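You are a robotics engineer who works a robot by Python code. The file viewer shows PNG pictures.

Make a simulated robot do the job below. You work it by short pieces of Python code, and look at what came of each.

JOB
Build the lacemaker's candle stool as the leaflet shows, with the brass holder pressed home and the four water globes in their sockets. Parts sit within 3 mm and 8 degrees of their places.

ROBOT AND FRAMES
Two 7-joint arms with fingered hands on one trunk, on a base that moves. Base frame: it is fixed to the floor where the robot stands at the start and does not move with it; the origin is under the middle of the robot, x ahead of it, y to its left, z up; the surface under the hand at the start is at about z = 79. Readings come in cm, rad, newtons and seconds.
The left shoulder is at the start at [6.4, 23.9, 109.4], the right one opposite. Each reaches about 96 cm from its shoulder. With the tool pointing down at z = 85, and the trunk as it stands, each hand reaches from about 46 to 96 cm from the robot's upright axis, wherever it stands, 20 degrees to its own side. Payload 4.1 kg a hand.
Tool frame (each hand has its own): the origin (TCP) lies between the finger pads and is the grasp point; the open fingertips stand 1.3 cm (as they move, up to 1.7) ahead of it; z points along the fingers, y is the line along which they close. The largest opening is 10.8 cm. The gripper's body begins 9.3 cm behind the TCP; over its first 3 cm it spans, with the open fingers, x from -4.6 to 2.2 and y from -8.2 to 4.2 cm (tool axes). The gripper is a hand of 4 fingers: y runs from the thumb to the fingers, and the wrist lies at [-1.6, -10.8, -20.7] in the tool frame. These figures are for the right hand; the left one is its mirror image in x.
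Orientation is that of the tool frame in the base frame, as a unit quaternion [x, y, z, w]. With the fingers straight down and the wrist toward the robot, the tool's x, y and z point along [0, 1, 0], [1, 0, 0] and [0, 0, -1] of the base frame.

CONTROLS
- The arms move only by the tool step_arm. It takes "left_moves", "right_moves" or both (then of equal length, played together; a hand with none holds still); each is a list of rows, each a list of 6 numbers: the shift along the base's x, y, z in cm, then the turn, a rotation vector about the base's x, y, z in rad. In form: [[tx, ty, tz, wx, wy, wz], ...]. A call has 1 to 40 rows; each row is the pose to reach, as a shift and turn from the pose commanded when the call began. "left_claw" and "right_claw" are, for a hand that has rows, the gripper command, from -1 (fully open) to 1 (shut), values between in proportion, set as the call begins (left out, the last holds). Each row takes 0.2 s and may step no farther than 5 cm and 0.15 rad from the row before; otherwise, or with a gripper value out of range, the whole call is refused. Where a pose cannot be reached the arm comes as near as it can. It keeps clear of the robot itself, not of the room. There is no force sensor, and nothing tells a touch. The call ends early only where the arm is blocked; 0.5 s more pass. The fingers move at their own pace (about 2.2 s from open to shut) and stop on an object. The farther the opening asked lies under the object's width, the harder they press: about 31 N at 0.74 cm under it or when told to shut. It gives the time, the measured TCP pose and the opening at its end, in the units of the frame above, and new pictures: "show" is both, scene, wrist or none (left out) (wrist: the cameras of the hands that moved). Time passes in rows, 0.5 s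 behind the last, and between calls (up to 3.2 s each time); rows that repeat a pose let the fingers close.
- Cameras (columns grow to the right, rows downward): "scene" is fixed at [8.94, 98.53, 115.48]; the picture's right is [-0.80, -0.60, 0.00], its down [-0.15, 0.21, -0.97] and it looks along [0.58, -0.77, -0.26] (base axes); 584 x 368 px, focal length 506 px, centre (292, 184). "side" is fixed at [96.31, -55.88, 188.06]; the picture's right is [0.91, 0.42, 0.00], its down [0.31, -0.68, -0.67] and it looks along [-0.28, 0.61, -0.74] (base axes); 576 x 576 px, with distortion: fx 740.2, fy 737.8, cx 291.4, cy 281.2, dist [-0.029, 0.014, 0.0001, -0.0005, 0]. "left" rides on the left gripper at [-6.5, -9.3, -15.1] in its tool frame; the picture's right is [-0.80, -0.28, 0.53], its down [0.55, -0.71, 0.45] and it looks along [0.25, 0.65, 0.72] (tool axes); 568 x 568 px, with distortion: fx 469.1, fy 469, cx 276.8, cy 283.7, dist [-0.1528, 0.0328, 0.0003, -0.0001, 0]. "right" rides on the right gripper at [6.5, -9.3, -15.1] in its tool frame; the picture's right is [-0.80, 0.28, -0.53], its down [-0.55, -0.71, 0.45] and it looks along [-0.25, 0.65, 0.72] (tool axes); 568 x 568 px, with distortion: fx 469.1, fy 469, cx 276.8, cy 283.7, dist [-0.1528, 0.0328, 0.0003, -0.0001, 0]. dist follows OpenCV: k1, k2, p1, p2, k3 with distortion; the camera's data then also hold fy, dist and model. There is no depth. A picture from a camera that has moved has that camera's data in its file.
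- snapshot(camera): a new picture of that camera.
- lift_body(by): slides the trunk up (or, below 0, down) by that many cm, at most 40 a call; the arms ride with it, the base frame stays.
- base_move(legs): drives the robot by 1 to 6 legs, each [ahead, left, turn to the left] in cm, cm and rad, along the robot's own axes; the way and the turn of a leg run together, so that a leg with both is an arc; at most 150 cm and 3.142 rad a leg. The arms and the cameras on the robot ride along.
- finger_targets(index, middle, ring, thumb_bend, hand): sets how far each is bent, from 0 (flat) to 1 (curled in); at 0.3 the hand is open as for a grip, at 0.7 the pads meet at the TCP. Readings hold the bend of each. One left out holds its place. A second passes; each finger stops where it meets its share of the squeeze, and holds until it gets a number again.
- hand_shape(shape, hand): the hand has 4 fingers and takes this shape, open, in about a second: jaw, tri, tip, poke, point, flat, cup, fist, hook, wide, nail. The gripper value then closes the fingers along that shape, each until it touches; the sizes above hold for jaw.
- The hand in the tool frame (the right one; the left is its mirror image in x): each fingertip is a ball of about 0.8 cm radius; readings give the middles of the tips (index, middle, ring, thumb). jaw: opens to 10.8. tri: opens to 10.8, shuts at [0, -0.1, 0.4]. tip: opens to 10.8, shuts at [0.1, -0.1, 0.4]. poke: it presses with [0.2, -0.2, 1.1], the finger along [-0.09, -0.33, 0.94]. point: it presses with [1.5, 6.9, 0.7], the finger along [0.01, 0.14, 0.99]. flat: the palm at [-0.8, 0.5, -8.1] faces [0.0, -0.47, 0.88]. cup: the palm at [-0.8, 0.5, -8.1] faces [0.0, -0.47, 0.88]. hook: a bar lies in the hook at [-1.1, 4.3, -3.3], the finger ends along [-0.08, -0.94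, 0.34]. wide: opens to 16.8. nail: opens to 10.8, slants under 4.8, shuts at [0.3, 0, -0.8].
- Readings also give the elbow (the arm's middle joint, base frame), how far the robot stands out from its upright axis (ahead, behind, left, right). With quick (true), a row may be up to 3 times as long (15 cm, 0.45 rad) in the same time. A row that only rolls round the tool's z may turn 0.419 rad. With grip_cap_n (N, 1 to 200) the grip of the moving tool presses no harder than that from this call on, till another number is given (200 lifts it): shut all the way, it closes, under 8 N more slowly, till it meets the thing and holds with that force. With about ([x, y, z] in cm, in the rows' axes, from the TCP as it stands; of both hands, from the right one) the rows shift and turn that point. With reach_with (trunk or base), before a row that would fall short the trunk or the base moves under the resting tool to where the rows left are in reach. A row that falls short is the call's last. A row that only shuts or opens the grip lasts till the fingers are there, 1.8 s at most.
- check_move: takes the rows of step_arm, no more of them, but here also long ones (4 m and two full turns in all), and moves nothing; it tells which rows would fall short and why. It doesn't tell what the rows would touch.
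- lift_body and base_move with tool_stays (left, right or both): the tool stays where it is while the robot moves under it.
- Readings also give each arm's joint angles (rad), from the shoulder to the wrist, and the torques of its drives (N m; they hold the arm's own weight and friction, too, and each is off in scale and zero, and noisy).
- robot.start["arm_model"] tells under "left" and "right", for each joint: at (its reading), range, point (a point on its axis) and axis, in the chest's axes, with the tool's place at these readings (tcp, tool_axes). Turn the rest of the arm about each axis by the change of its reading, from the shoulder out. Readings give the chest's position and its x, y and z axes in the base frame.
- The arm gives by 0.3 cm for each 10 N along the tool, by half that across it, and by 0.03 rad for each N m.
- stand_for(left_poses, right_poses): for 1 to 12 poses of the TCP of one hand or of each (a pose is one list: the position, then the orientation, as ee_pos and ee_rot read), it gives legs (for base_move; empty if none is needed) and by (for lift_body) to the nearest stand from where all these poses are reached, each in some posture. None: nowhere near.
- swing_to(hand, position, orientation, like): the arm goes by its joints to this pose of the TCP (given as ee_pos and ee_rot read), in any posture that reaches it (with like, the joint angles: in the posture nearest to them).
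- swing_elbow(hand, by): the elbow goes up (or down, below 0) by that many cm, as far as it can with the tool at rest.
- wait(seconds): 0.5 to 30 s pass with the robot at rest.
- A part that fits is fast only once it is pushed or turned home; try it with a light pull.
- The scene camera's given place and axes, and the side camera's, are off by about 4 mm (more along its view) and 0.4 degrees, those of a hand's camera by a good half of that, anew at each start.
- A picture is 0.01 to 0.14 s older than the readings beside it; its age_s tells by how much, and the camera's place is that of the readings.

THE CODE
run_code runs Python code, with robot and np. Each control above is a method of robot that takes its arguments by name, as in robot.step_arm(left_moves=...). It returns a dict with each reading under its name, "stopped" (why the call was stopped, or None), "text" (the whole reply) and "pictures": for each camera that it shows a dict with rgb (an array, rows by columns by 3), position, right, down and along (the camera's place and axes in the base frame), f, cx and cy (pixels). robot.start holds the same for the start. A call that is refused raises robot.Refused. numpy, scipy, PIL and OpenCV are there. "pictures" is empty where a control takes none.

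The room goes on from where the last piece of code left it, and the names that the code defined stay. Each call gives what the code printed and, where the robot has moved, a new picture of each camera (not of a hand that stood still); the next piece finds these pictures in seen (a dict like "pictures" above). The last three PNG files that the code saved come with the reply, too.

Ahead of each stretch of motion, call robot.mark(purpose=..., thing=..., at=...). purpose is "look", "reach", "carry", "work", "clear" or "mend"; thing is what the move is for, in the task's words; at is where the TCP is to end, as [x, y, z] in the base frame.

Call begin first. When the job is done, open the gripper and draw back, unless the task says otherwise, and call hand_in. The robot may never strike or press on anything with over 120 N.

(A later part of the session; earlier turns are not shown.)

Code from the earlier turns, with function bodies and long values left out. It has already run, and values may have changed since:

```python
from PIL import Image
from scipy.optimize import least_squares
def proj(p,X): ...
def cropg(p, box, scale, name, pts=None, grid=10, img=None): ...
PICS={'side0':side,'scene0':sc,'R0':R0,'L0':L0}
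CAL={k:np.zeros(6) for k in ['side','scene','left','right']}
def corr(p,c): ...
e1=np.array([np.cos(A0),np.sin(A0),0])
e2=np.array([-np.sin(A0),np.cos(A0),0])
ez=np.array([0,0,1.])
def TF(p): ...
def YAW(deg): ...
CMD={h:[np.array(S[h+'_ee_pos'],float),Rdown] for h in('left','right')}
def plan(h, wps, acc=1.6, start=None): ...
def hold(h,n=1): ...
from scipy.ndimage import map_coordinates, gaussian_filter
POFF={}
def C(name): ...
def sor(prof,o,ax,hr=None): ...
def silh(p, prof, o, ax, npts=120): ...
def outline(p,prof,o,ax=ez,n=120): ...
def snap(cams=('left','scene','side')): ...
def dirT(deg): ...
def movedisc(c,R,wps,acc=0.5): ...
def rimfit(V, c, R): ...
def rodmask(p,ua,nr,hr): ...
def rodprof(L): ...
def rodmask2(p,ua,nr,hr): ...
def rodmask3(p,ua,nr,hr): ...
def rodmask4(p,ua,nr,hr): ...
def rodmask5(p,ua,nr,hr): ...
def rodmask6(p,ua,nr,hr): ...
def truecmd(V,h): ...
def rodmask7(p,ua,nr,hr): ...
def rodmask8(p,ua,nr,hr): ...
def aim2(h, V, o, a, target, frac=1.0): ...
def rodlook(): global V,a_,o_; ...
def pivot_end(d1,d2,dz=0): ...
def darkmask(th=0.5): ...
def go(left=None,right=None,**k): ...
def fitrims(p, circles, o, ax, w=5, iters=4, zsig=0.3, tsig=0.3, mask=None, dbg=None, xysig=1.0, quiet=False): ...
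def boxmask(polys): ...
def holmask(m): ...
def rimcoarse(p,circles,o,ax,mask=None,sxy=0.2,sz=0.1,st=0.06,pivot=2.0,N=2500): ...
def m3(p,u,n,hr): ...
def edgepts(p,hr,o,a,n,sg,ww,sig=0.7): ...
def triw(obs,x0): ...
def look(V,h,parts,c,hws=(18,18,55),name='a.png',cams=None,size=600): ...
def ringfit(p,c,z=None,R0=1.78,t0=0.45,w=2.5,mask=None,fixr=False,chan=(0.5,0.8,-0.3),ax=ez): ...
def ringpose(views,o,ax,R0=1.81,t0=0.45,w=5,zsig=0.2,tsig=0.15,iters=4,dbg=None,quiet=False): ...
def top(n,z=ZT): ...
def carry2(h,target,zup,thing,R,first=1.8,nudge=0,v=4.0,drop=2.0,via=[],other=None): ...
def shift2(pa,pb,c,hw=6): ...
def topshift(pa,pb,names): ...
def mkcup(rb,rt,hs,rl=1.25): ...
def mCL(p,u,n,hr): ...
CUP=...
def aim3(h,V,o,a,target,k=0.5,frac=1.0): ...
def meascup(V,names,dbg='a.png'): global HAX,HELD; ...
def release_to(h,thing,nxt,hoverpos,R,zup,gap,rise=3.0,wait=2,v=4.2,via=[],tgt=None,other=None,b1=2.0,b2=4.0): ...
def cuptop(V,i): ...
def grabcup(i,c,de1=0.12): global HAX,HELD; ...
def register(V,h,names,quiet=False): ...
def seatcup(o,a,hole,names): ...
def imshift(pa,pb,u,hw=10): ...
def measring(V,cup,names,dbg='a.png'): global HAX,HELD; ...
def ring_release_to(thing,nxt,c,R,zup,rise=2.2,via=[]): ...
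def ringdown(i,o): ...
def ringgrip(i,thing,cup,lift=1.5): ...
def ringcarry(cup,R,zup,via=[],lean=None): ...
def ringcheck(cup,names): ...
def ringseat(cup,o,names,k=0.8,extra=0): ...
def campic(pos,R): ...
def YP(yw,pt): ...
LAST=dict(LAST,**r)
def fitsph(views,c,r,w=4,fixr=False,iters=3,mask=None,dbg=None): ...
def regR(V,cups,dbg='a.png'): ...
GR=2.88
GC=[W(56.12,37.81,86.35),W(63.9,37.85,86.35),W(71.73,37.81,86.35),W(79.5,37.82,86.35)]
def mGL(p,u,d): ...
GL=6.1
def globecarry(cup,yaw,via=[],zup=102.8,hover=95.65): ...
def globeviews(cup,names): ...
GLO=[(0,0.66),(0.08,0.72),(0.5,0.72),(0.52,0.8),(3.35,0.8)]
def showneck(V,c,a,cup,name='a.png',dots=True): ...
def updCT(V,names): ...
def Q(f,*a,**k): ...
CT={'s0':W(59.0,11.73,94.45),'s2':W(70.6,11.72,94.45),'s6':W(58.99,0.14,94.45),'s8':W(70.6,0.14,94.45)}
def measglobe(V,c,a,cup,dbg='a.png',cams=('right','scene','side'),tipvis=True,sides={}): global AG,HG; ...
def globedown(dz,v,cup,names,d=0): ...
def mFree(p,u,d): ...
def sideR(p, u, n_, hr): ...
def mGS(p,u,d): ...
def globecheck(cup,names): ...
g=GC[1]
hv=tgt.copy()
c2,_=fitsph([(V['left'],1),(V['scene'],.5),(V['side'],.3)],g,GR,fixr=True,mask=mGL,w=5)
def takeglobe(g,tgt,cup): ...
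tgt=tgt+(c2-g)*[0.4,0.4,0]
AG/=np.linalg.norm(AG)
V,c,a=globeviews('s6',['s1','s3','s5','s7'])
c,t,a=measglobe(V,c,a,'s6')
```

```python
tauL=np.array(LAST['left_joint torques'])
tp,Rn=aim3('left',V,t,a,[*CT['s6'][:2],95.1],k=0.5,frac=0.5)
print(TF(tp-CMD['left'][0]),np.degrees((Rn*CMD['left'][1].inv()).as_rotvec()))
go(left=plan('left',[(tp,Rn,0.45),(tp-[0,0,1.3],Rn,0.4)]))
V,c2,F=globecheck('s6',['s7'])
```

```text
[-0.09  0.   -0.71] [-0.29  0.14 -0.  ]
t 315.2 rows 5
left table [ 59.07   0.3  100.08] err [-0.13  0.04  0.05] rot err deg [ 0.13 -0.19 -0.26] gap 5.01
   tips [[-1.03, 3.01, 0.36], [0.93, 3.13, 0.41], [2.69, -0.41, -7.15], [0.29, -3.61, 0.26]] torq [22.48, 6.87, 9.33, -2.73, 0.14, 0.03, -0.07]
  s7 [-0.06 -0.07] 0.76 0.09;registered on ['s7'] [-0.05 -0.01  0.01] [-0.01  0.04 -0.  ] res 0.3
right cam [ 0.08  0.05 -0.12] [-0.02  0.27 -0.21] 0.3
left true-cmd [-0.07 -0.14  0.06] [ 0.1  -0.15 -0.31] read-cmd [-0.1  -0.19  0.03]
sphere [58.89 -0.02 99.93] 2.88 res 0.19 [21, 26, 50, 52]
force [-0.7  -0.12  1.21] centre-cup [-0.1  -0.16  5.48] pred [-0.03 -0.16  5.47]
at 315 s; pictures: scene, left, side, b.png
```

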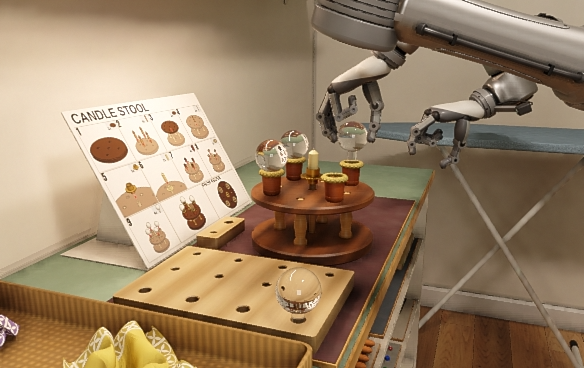

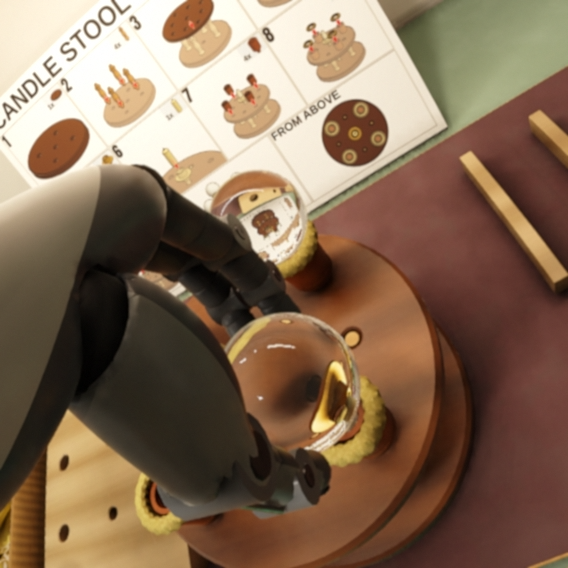

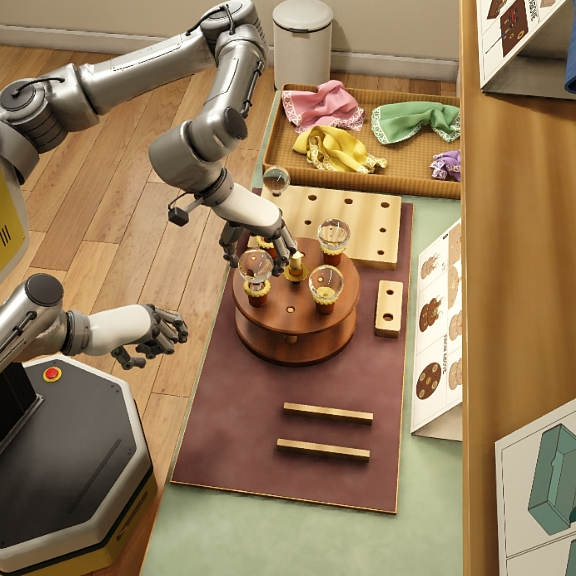

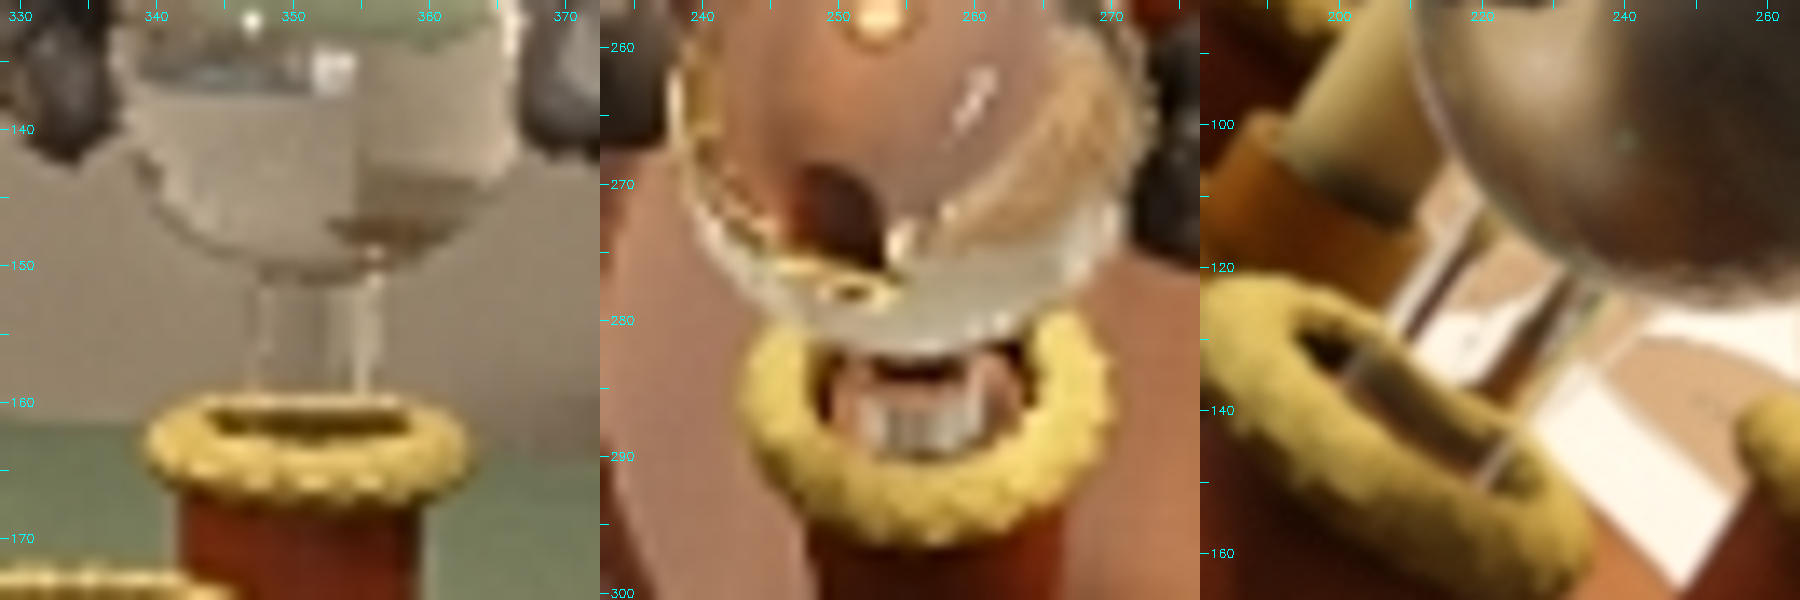

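```python
p0=CMD['left'][0];d=0.07*e1+0.12*e2
go(left=plan('left',[(p0+d-[0,0,0.4],None,0.4),(p0+d-[0,0,2.44],None,0.65)]))
V,c2,F=globecheck('s6',['s7'])
```

```text
t 316.8 rows 5
left table [59.28  0.35 97.68] err [ 0.01 -0.03  0.09] rot err deg [ 0.13 -0.19 -0.26] gap 5.01
   tips [[-1.03, 3.01, 0.36], [0.93, 3.13, 0.41], [2.69, -0.41, -7.15], [0.29, -3.61, 0.26]] torq [21.37, 7.15, 9.04, -2.32, 0.12, 0.0, -0.06]
  s7 [0.1  0.07] 0.76 0.07;registered on ['s7'] [ 0.06  0.03 -0.01] [ 0.02 -0.04  0.  ] res 0.3
right cam [ 0.05  0.02 -0.16] [-0.02  0.15 -0.04] 0.31
left true-cmd [-0.05 -0.18  0.22] [ 0.13 -0.08 -0.25] read-cmd [-0.   -0.14  0.27]
sphere [59.    0.08 97.65] 2.88 res 0.4 [20, 26, 49, 52]
force [-0.94  0.69 -0.1 ] centre-cup [ 0.01 -0.06  3.2 ] pred [ 0.06 -0.09  3.19]
at 317 s; pictures: scene, left, side, b.png
```

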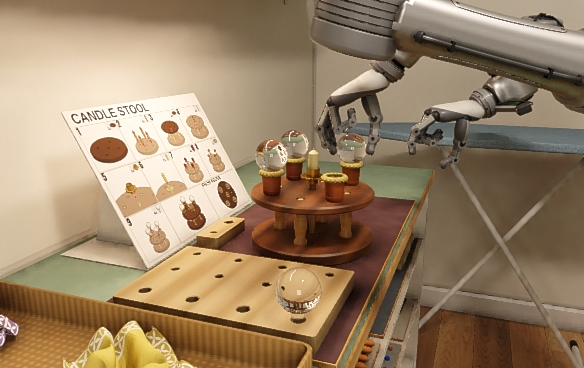

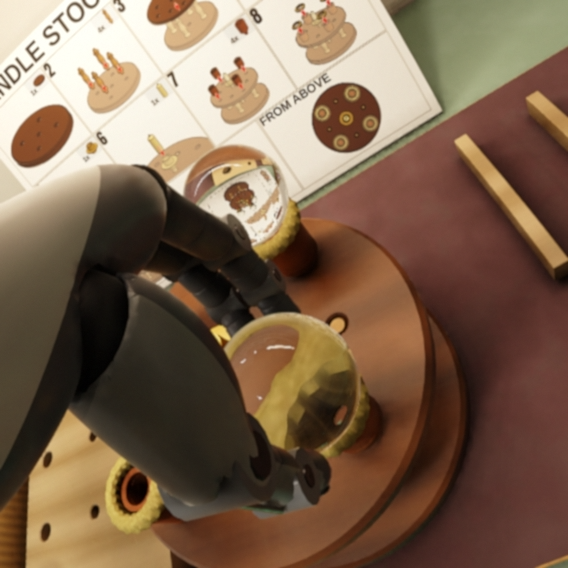

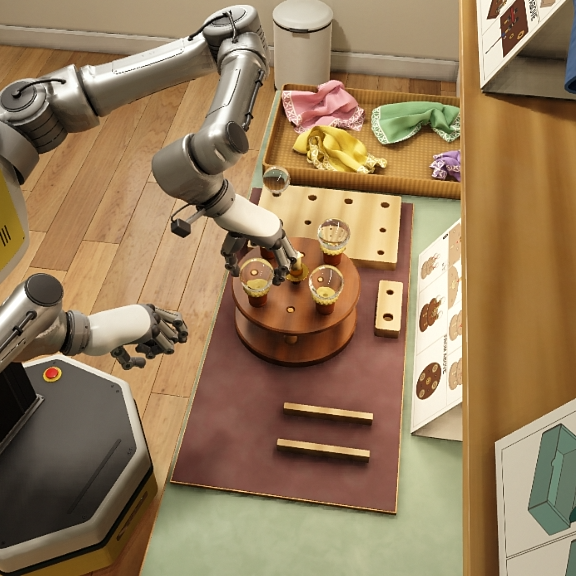

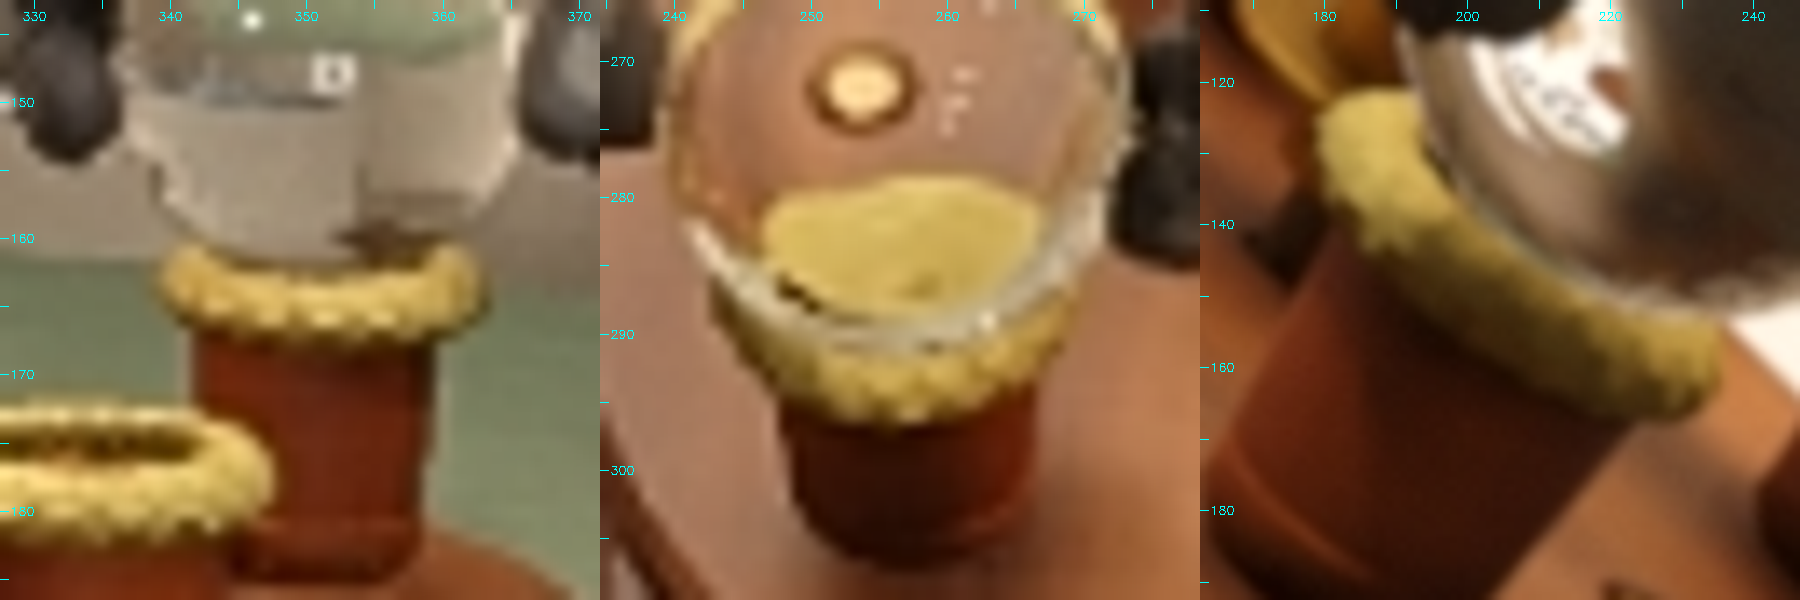

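```python
g=GC[0];tgt=g+[0,0,0.22]+0.12*e1+0.04*e2
hv=tgt.copy();hv[2]=93
release_to('left','water globe','water globe',hv,YAW(40),103.0,7.0,rise=4.2,wait=2,tgt=tgt,b1=1.0,b2=6.0)
V=snap(['left','right','side','scene']);regR(V,['s0','s6','s8'],dbg=None)
for cup in ['s8','s2','s6']:
    c,_=fitsph([(V['right'],1),(V['scene'],1),(V['side'],1)],CT[cup]+[0,0,3.1],GR,fixr=True,mask=mFree,w=4)
    print(cup,'placed centre-cup',TF(c-CT[cup]))
showneck(V,c+[0,0,2.5],ez,'s6','b.png',False)
c2,_=fitsph([(V['left'],1),(V['scene'],.5),(V['side'],.3)],g,GR,fixr=True,mask=mGL,w=5)
print('next',TF(c2),TF(c2-g))
Image.fromarray(V['right']['rgb']).save('a.png')
```

```text
right cam [ 0.09 -0.01 -0.09] [-0.09  0.15 -0.02] 0.29
sphere [70.63  0.15 97.62] 2.88 res 0.34 [60, 53, 74]
s8 placed centre-cup [0.03 0.01 3.17]
sphere [70.65 11.69 97.49] 2.88 res 0.27 [47, 53, 73]
s2 placed centre-cup [ 0.05 -0.03  3.04]
sphere [58.97  0.17 97.58] 2.88 res 0.34 [61, 33, 83]
s6 placed centre-cup [-0.02  0.03  3.13]
sphere [56.1  37.79 86.33] 2.88 res 0.16 [71, 52, 82]
next [56.1  37.79 86.33] [-0.02 -0.02 -0.02]
at 323 s; pictures: scene, left, side, b.png, a.png
```

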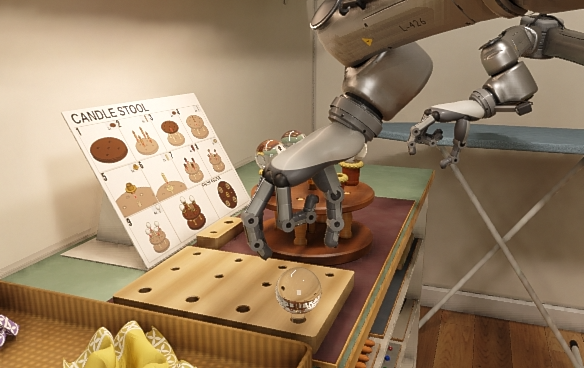

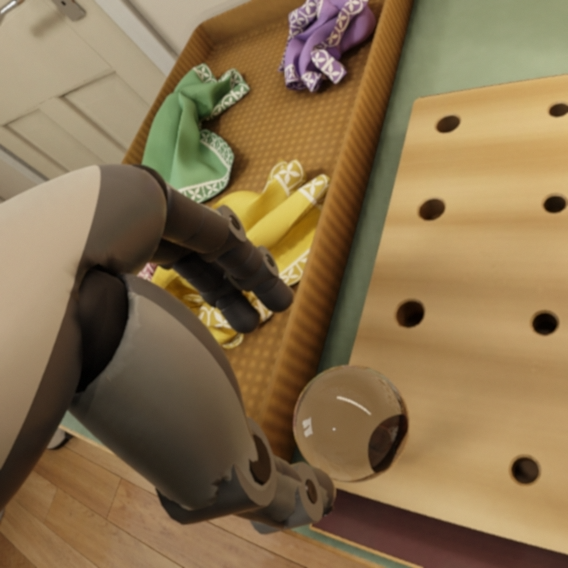

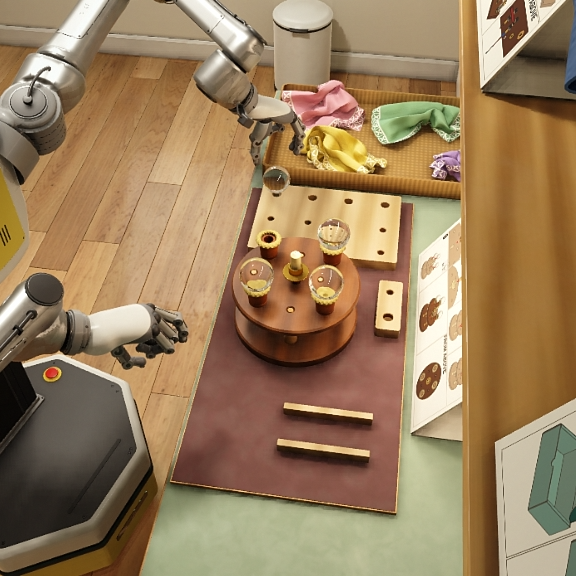

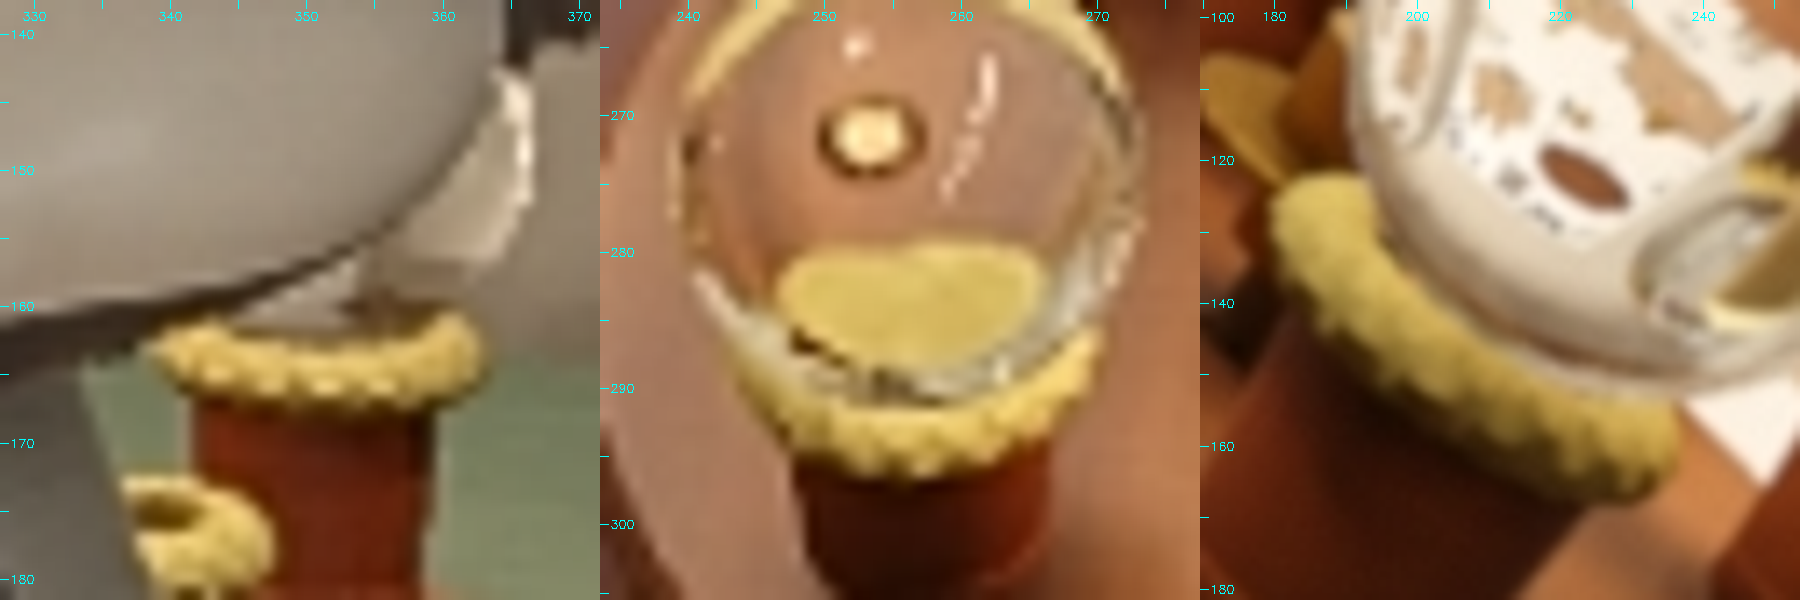

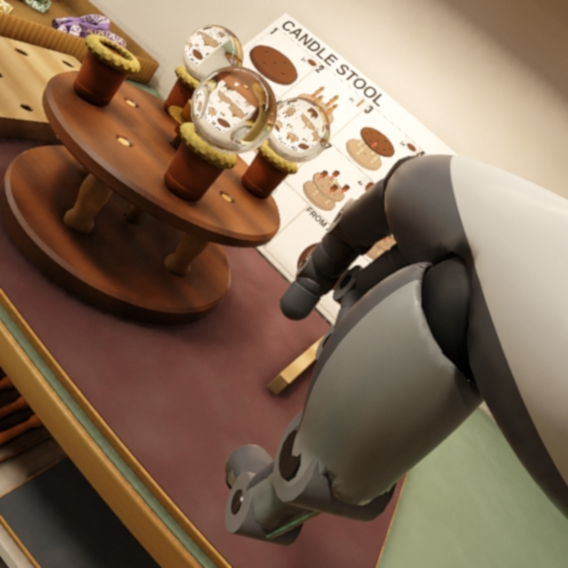

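```python
q=takeglobe(g,tgt-0.03*e1-0.02*e2,'s0')
```

```text
t 324.2 rows 5
left table [56.24 37.85 86.45] err [ 0.03  0.02 -0.12] rot err deg [-0.1   0.06 -0.17] gap 7.01
   tips [[-0.99, 4.27, 0.36], [0.79, 4.29, 0.39], [2.68, -0.83, -6.08], [0.53, -4.28, 0.26]] torq [9.25, 10.01, 8.03, -1.81, 0.07, 0.24, -0.06]
sphere [56.11 37.82 86.31] 2.88 res 0.15 [56, 51, 82]
left true-cmd [-0.08 -0.18  0.09] [-0.26  0.18 -0.1 ] read-cmd [-0.08 -0.18  0.09]
in tool [0.14 0.09 0.35]
t 325.9 rows 1
left table [56.26 37.85 86.43] err [ 0.05  0.02 -0.14] rot err deg [-0.1   0.06 -0.17] gap 5.15
   tips [[-0.94, 3.36, 0.41], [0.9, 3.26, 0.43], [2.75, -0.7, -6.53], [0.37, -3.54, 0.3]] torq [9.89, 10.69, 8.38, -1.73, 0.05, 0.18, -0.05]
t 327.2 rows 4
left table [56.13 37.82 89.58] err [-0.08 -0.01  0.01] rot err deg [-0.19  0.13 -0.17] gap 5.14
   tips [[-0.94, 3.36, 0.41], [0.9, 3.26, 0.43], [2.71, -0.36, -7.08], [0.37, -3.54, 0.3]] torq [9.58, 9.93, 8.43, -2.25, 0.0, 0.04, -0.02]
sphere [55.99 37.87 89.3 ] 2.88 res 0.11 [44, 43, 80]
left true-cmd [-0.15 -0.13  0.02] [-0.35  0.14 -0.11] read-cmd [-0.15 -0.13  0.02]
in tool [0.18 0.06 0.29]
at 327 s; pictures: scene, left, side, a.png
```

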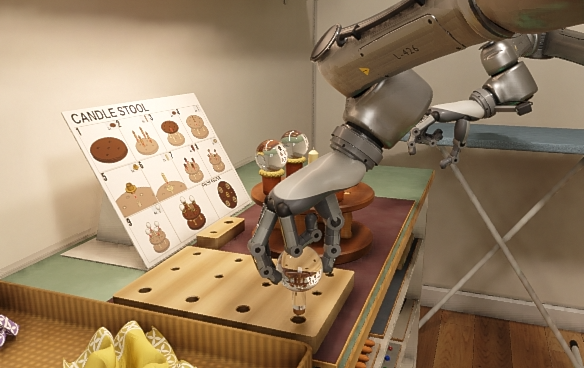

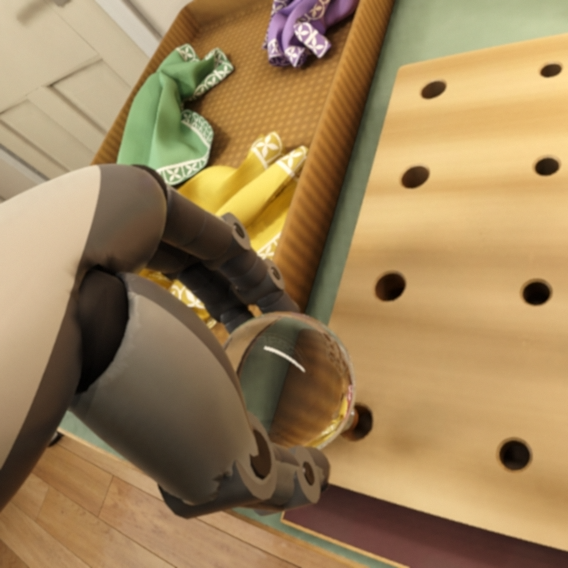

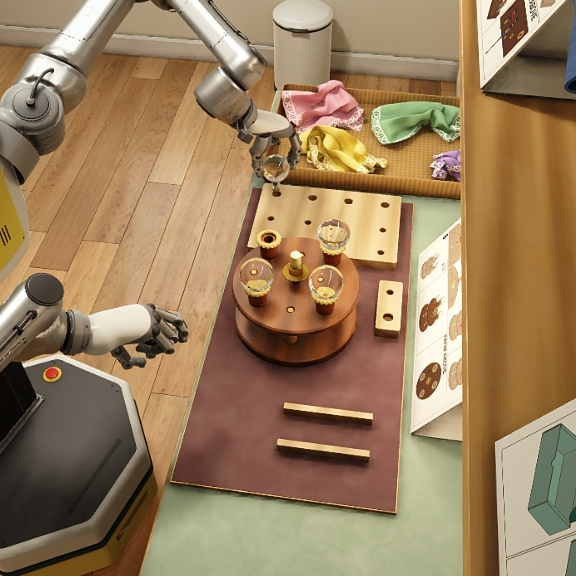

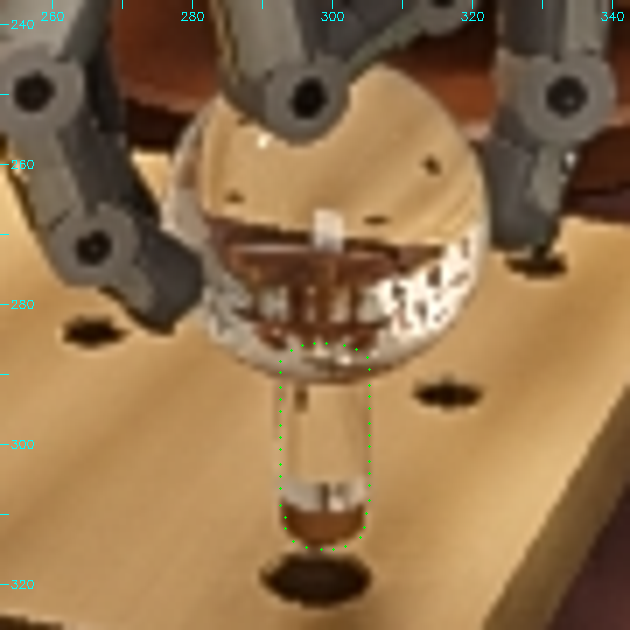

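```python
def regR(V,cups,dbg='a.png'):
    cups=[n for n in cups if n!='s2']   # hidden behind a globe now, as is the candle
    k='R'+V['tag'];p0=corr(PICS[k],CAL['right']);x=np.zeros(6)
    G=[gaussian_filter(p0['rgb'][...,j].astype(float),0.8) for j in range(3)]
    parts=[(CUP[4:8],CT[n]-4.05*ez,lambda hr:(hr[:,0]>0.6)&(hr[:,0]<3.0)) for n in cups]+[([(-1.2,11.42),(-1.1,11.5),(-0.2,11.5),(0,11.35)],top('s4'),lambda hr:hr[:,0]>-9)]
    for it in range(4):
        p=corr(p0,x);D=[]
        for prof,o,sel in parts:
            hr,nr=silh(p,prof,o,ez,160);m=sel(hr);hr,nr=hr[m],nr[m];P3=sor(prof,o,ez,hr);u=proj(p,P3)
            ww=[5,3,2,1.5][it];s=np.arange(-ww,ww+.01,0.1);q=u[:,None]+nr[:,None]*s[None,:,None]
            pr=np.stack([map_coordinates(g,[q[...,1],q[...,0]],order=3,mode='nearest') for g in G],-1);e=np.linalg.norm(np.gradient(pr,axis=1)*10,axis=-1)
            kk=e.argmax(1);ok=(kk>0)&(kk<len(s)-1)&(u>2).all(1);D.append((P3[ok],nr[ok],(u+nr*s[kk][:,None])[ok],np.sqrt(np.clip(e.max(1)[ok]/15,0,1))))
        P3,N,T,Wt=[np.concatenate([d[j] for d in D]) for j in range(4)]
        r=least_squares(lambda y: np.r_[((proj(corr(p0,y),P3)-T)*N).sum(1)*Wt,y/np.array([.15]*3+[.004]*3)],x,loss='cauchy',f_scale=0.5);x=r.x
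    POFF[k]=x;V['right']=C(k);print('right cam',x[:3],np.degrees(x[3:]),np.median(np.abs(r.fun)).round(2))
    if dbg: cropg(V['right'],(30,15,320,260),5,dbg,proj(V['right'],P3))
    return x
HG=np.array([0.05,-0.05,0.22]);AG=np.array([0.005,-0.01,-1]);AG/=np.linalg.norm(AG)
globecarry('s0',18,zup=102.8,hover=95.7)
V,c,a=globeviews('s0',['s3','s1'])
showneck(V,c,a,'s0','b.png',True)
```

```text
t 330.5 rows 14
left table [ 59.08  11.72 102.06] err [-0.07 -0.06  0.04] rot err deg [ 0.06  0.02 -0.24] gap 5.09
   tips [[-1.06, 3.13, 0.4], [0.9, 3.26, 0.43], [2.71, -0.36, -7.08], [0.37, -3.54, 0.3]] torq [18.14, 6.15, 9.07, -2.89, 0.11, -0.04, -0.03]
  s3 [-0.19 -0.  ] 0.76 0.14;  s1 [-0.17 -0.01] 0.76 0.1;registered on ['s3', 's1'] [-0.01 -0.12  0.05] [-0.07  0.02  0.03] res 0.8
right cam [ 0.11  0.   -0.07] [-0.09  0.2  -0.08] 0.32
left true-cmd [-0.12 -0.1   0.15] [-0.05  0.18 -0.32] read-cmd [-0.27 -0.09  0.12]
at 331 s; pictures: scene, left, side, b.png
```

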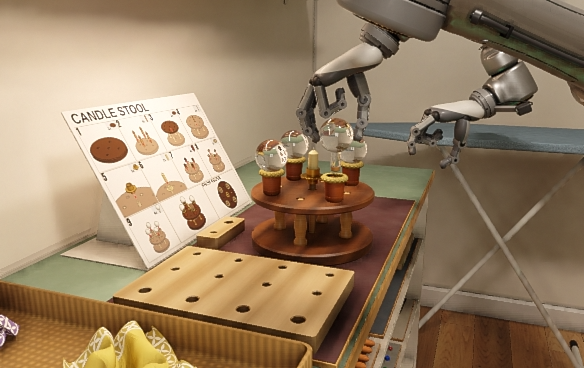

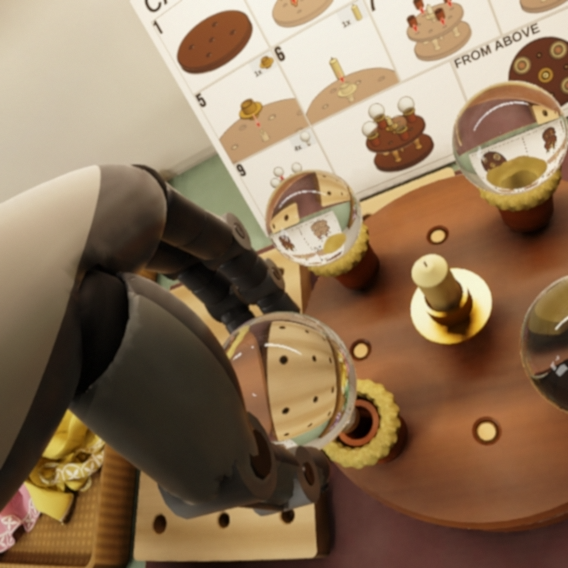

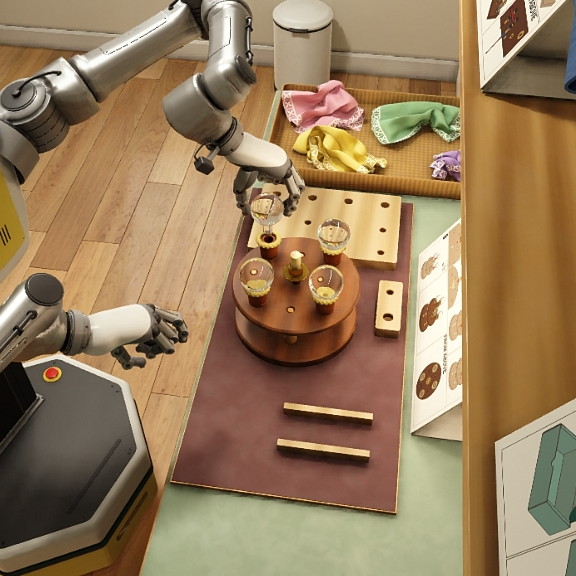

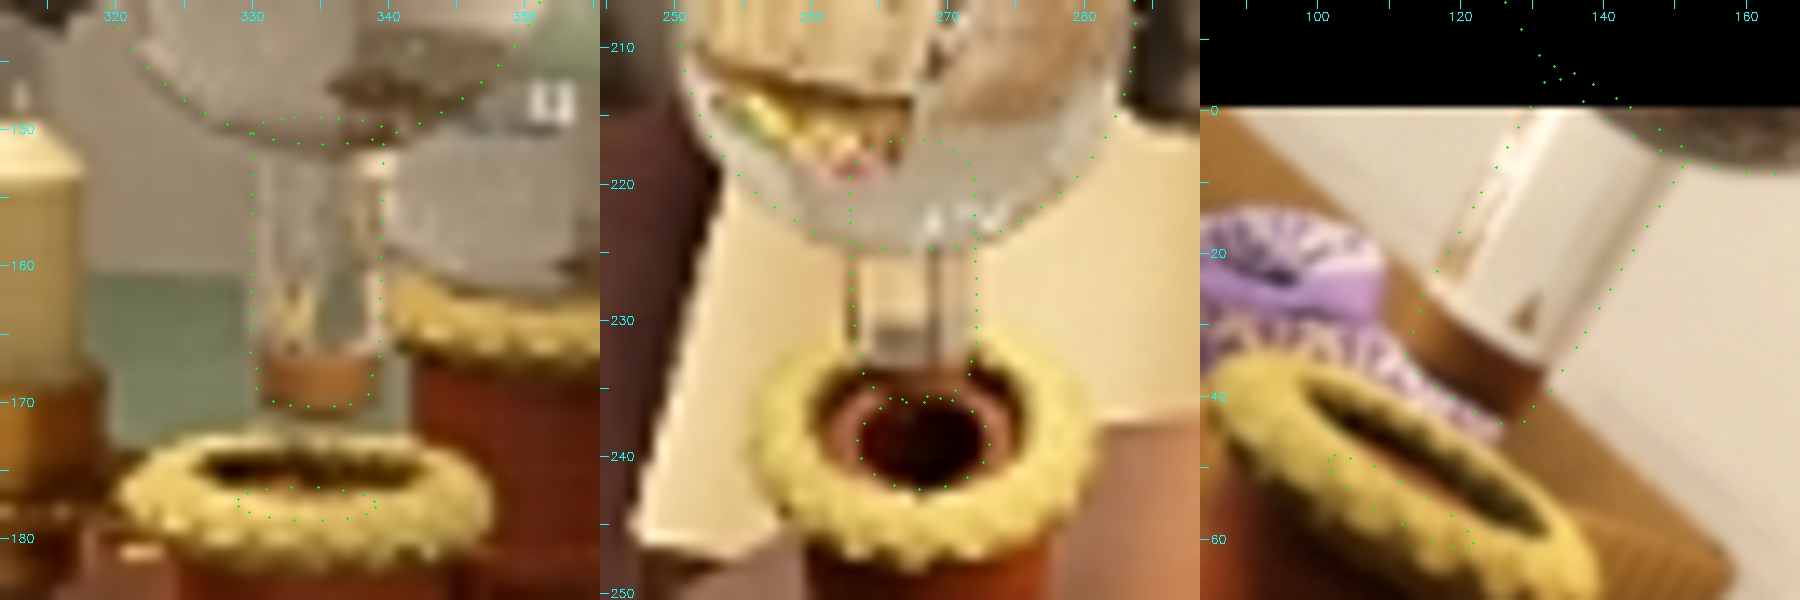

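```python
print('pred centre',TF(c-CT['s0']),'pred tip',TF(c-GL*a-CT['s0']))
c_,a_,HG_,AG_=c.copy(),a.copy(),HG.copy(),AG.copy()
try:
    c,t,a=measglobe(V,c,a,'s0')
except Exception as e:
    print('err',repr(e))
```

```text
pred centre [-0.04 -0.02  7.5 ] pred tip [-0.06 -0.02  1.4 ]
sphere [ 58.91  11.63 101.97] 2.88 res 0.3 [12, 28, 50, 56]
right n [ 0.69 -0.72] cup -0.02 tip -0.04 centre -0.01 ztip 95.81 zc 101.95
scene n [-0.96 -0.27] cup 0.09 tip 0.07 centre 0.09 ztip 95.52 zc 101.80
side n [0.98 0.19] cup -0.01 tip 0.05 centre -0.09 ztip 96.06 zc 101.99
tip-cup [-0.05  0.01] centre-cup [-0.08 -0.06] ztip 95.87 tilt [-0.26 -0.62] in tool [ 0.02 -0.1   0.2 ] [-0.   -0.02 -1.  ]
at 331 s; pictures: a.png
```

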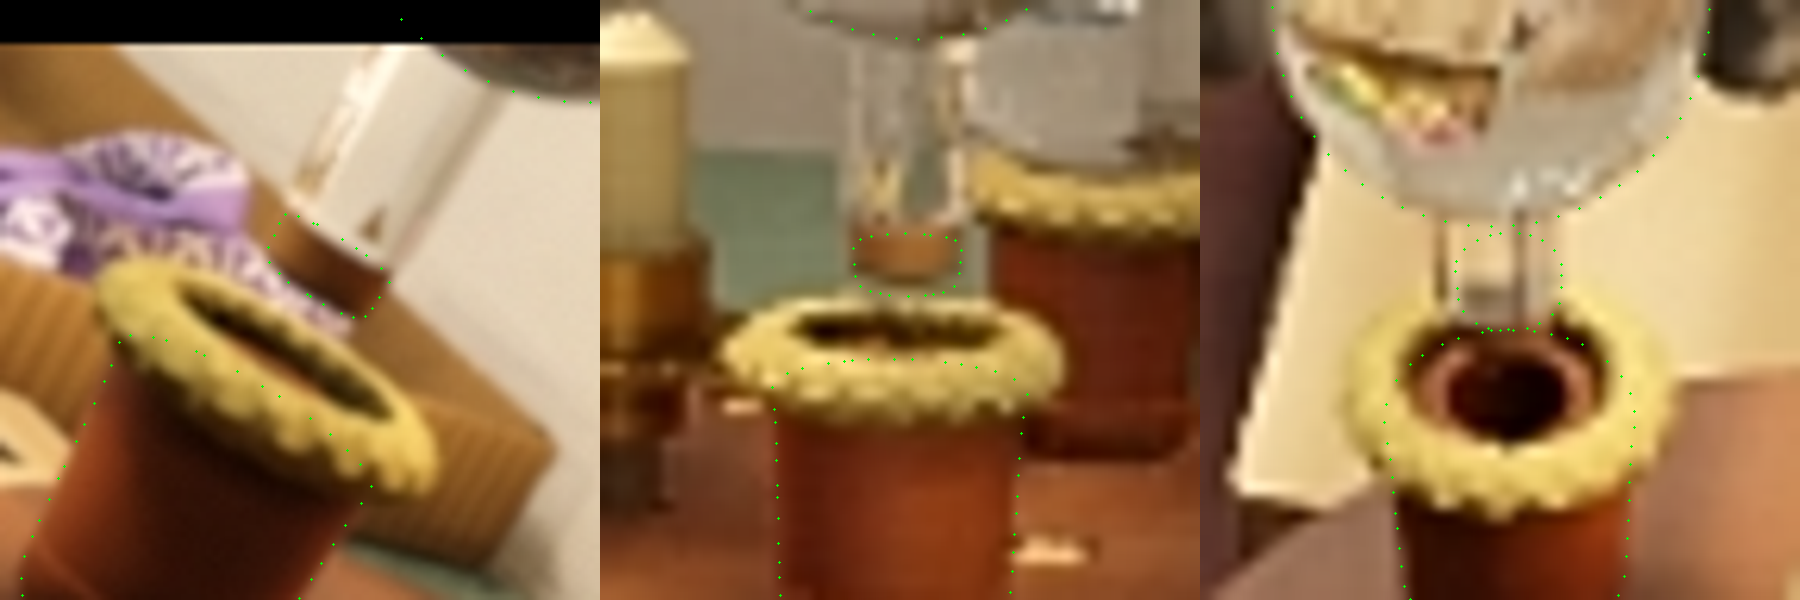

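```python
tauL=np.array(LAST['left_joint torques'])
p0=CMD['left'][0];d=0.05*e1+0.0*e2
go(left=plan('left',[(p0+d-[0,0,0.7],None,0.45),(p0+d-[0,0,2.05],None,0.4)]))
V,c2,F=globecheck('s0',['s3','s1'])
```

```text
t 332.0 rows 5
left table [59.19 11.67 99.96] err [-0.01 -0.11 -0.01] rot err deg [ 0.06  0.02 -0.24] gap 5.09
   tips [[-1.06, 3.13, 0.4], [0.9, 3.26, 0.43], [2.71, -0.36, -7.08], [0.37, -3.54, 0.3]] torq [19.45, 6.55, 8.91, -2.63, 0.08, 0.11, -0.03]
  s3 [-0.01 -0.06] 0.76 0.08;  s1 [-0.02 -0.09] 0.75 0.09;registered on ['s3', 's1'] [-0.05  0.    0.01] [ 0.    0.04 -0.  ] res 0.3
right cam [ 0.11  0.02 -0.06] [-0.11  0.2  -0.1 ] 0.31
left true-cmd [ 0.04 -0.05 -0.02] [-0.07  0.18 -0.36] read-cmd [ 0.04 -0.11 -0.05]
sphere [59.07 11.65 99.85] 2.88 res 0.23 [13, 22, 48, 54]
force [-1.26  0.74  2.16] centre-cup [ 0.07 -0.08  5.4 ] pred [ 0.13 -0.01  5.3 ]
at 332 s; pictures: scene, left, side, b.png
```

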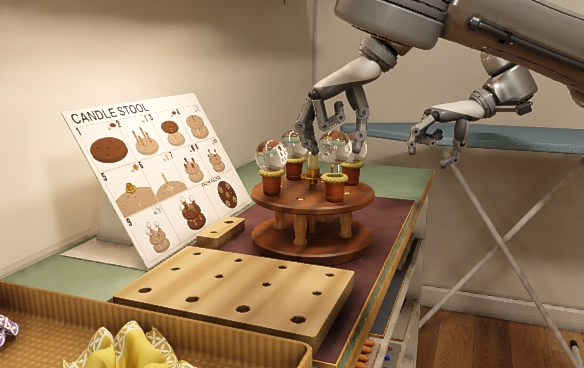

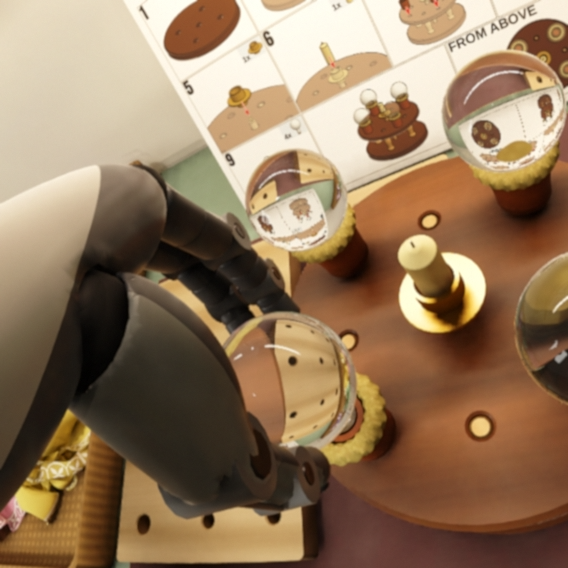

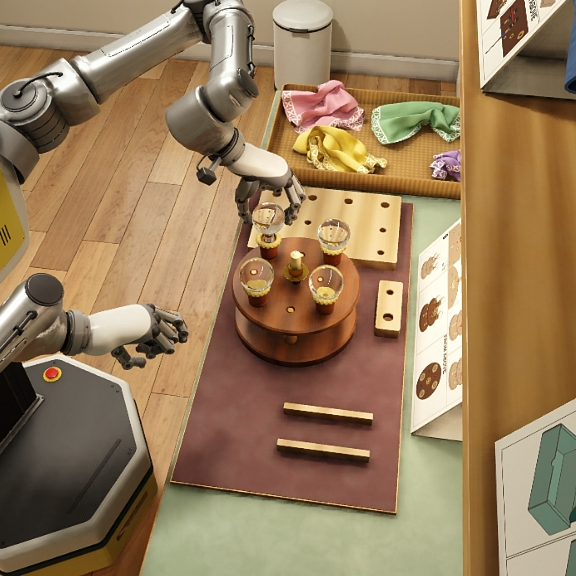

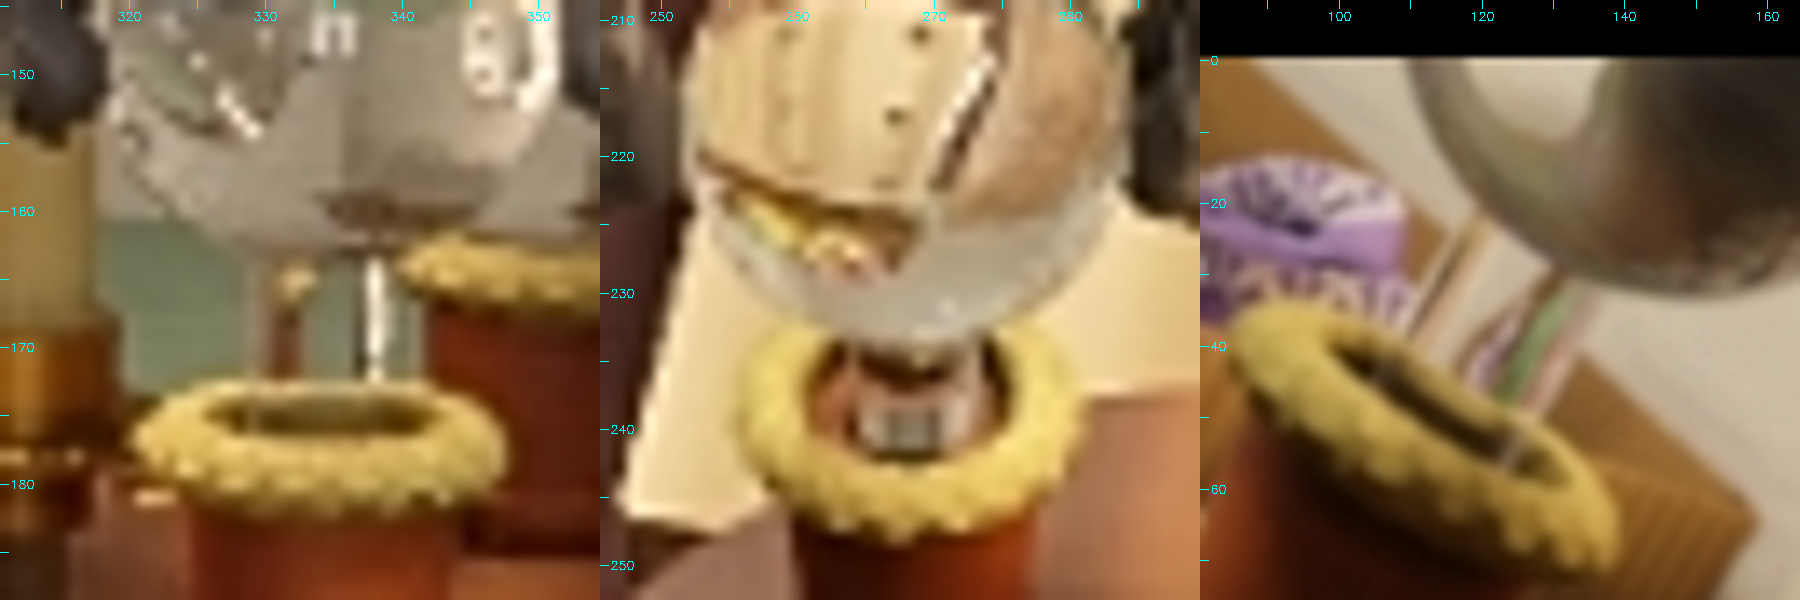

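```python
p0=CMD['left'][0];d=-0.04*e1+0.04*e2
go(left=plan('left',[(p0+d-[0,0,0.4],None,0.45),(p0+d-[0,0,2.38],None,0.65)]))
V,c2,F=globecheck('s0',['s3','s1'])
```

```text
t 333.5 rows 5
left table [59.29 11.72 97.71] err [ 0.13 -0.1   0.12] rot err deg [ 0.06 -0.15 -0.24] gap 5.12
   tips [[-1.06, 3.13, 0.4], [0.9, 3.26, 0.43], [2.71, -0.36, -7.08], [0.37, -3.54, 0.3]] torq [18.07, 5.94, 8.35, -2.78, 0.02, 0.01, -0.06]
  s3 [-0.08 -0.03] 0.77 0.08;  s1 [-0.04 -0.02] 0.76 0.09;registered on ['s3', 's1'] [-0.01 -0.03  0.05] [-0.01  0.01  0.01] res 0.6
right cam [ 0.11  0.   -0.1 ] [-0.1   0.18 -0.03] 0.29
left true-cmd [ 0.03 -0.11  0.18] [-0.05  0.03 -0.33] read-cmd [-0.03 -0.13  0.19]
sphere [59.08 11.72 97.61] 2.88 res 0.42 [18, 26, 43, 51]
force [ 0.15 -0.03 -0.98] centre-cup [ 0.08 -0.01  3.16] pred [ 0.08 -0.03  3.11]
at 334 s; pictures: scene, left, side, b.png
```

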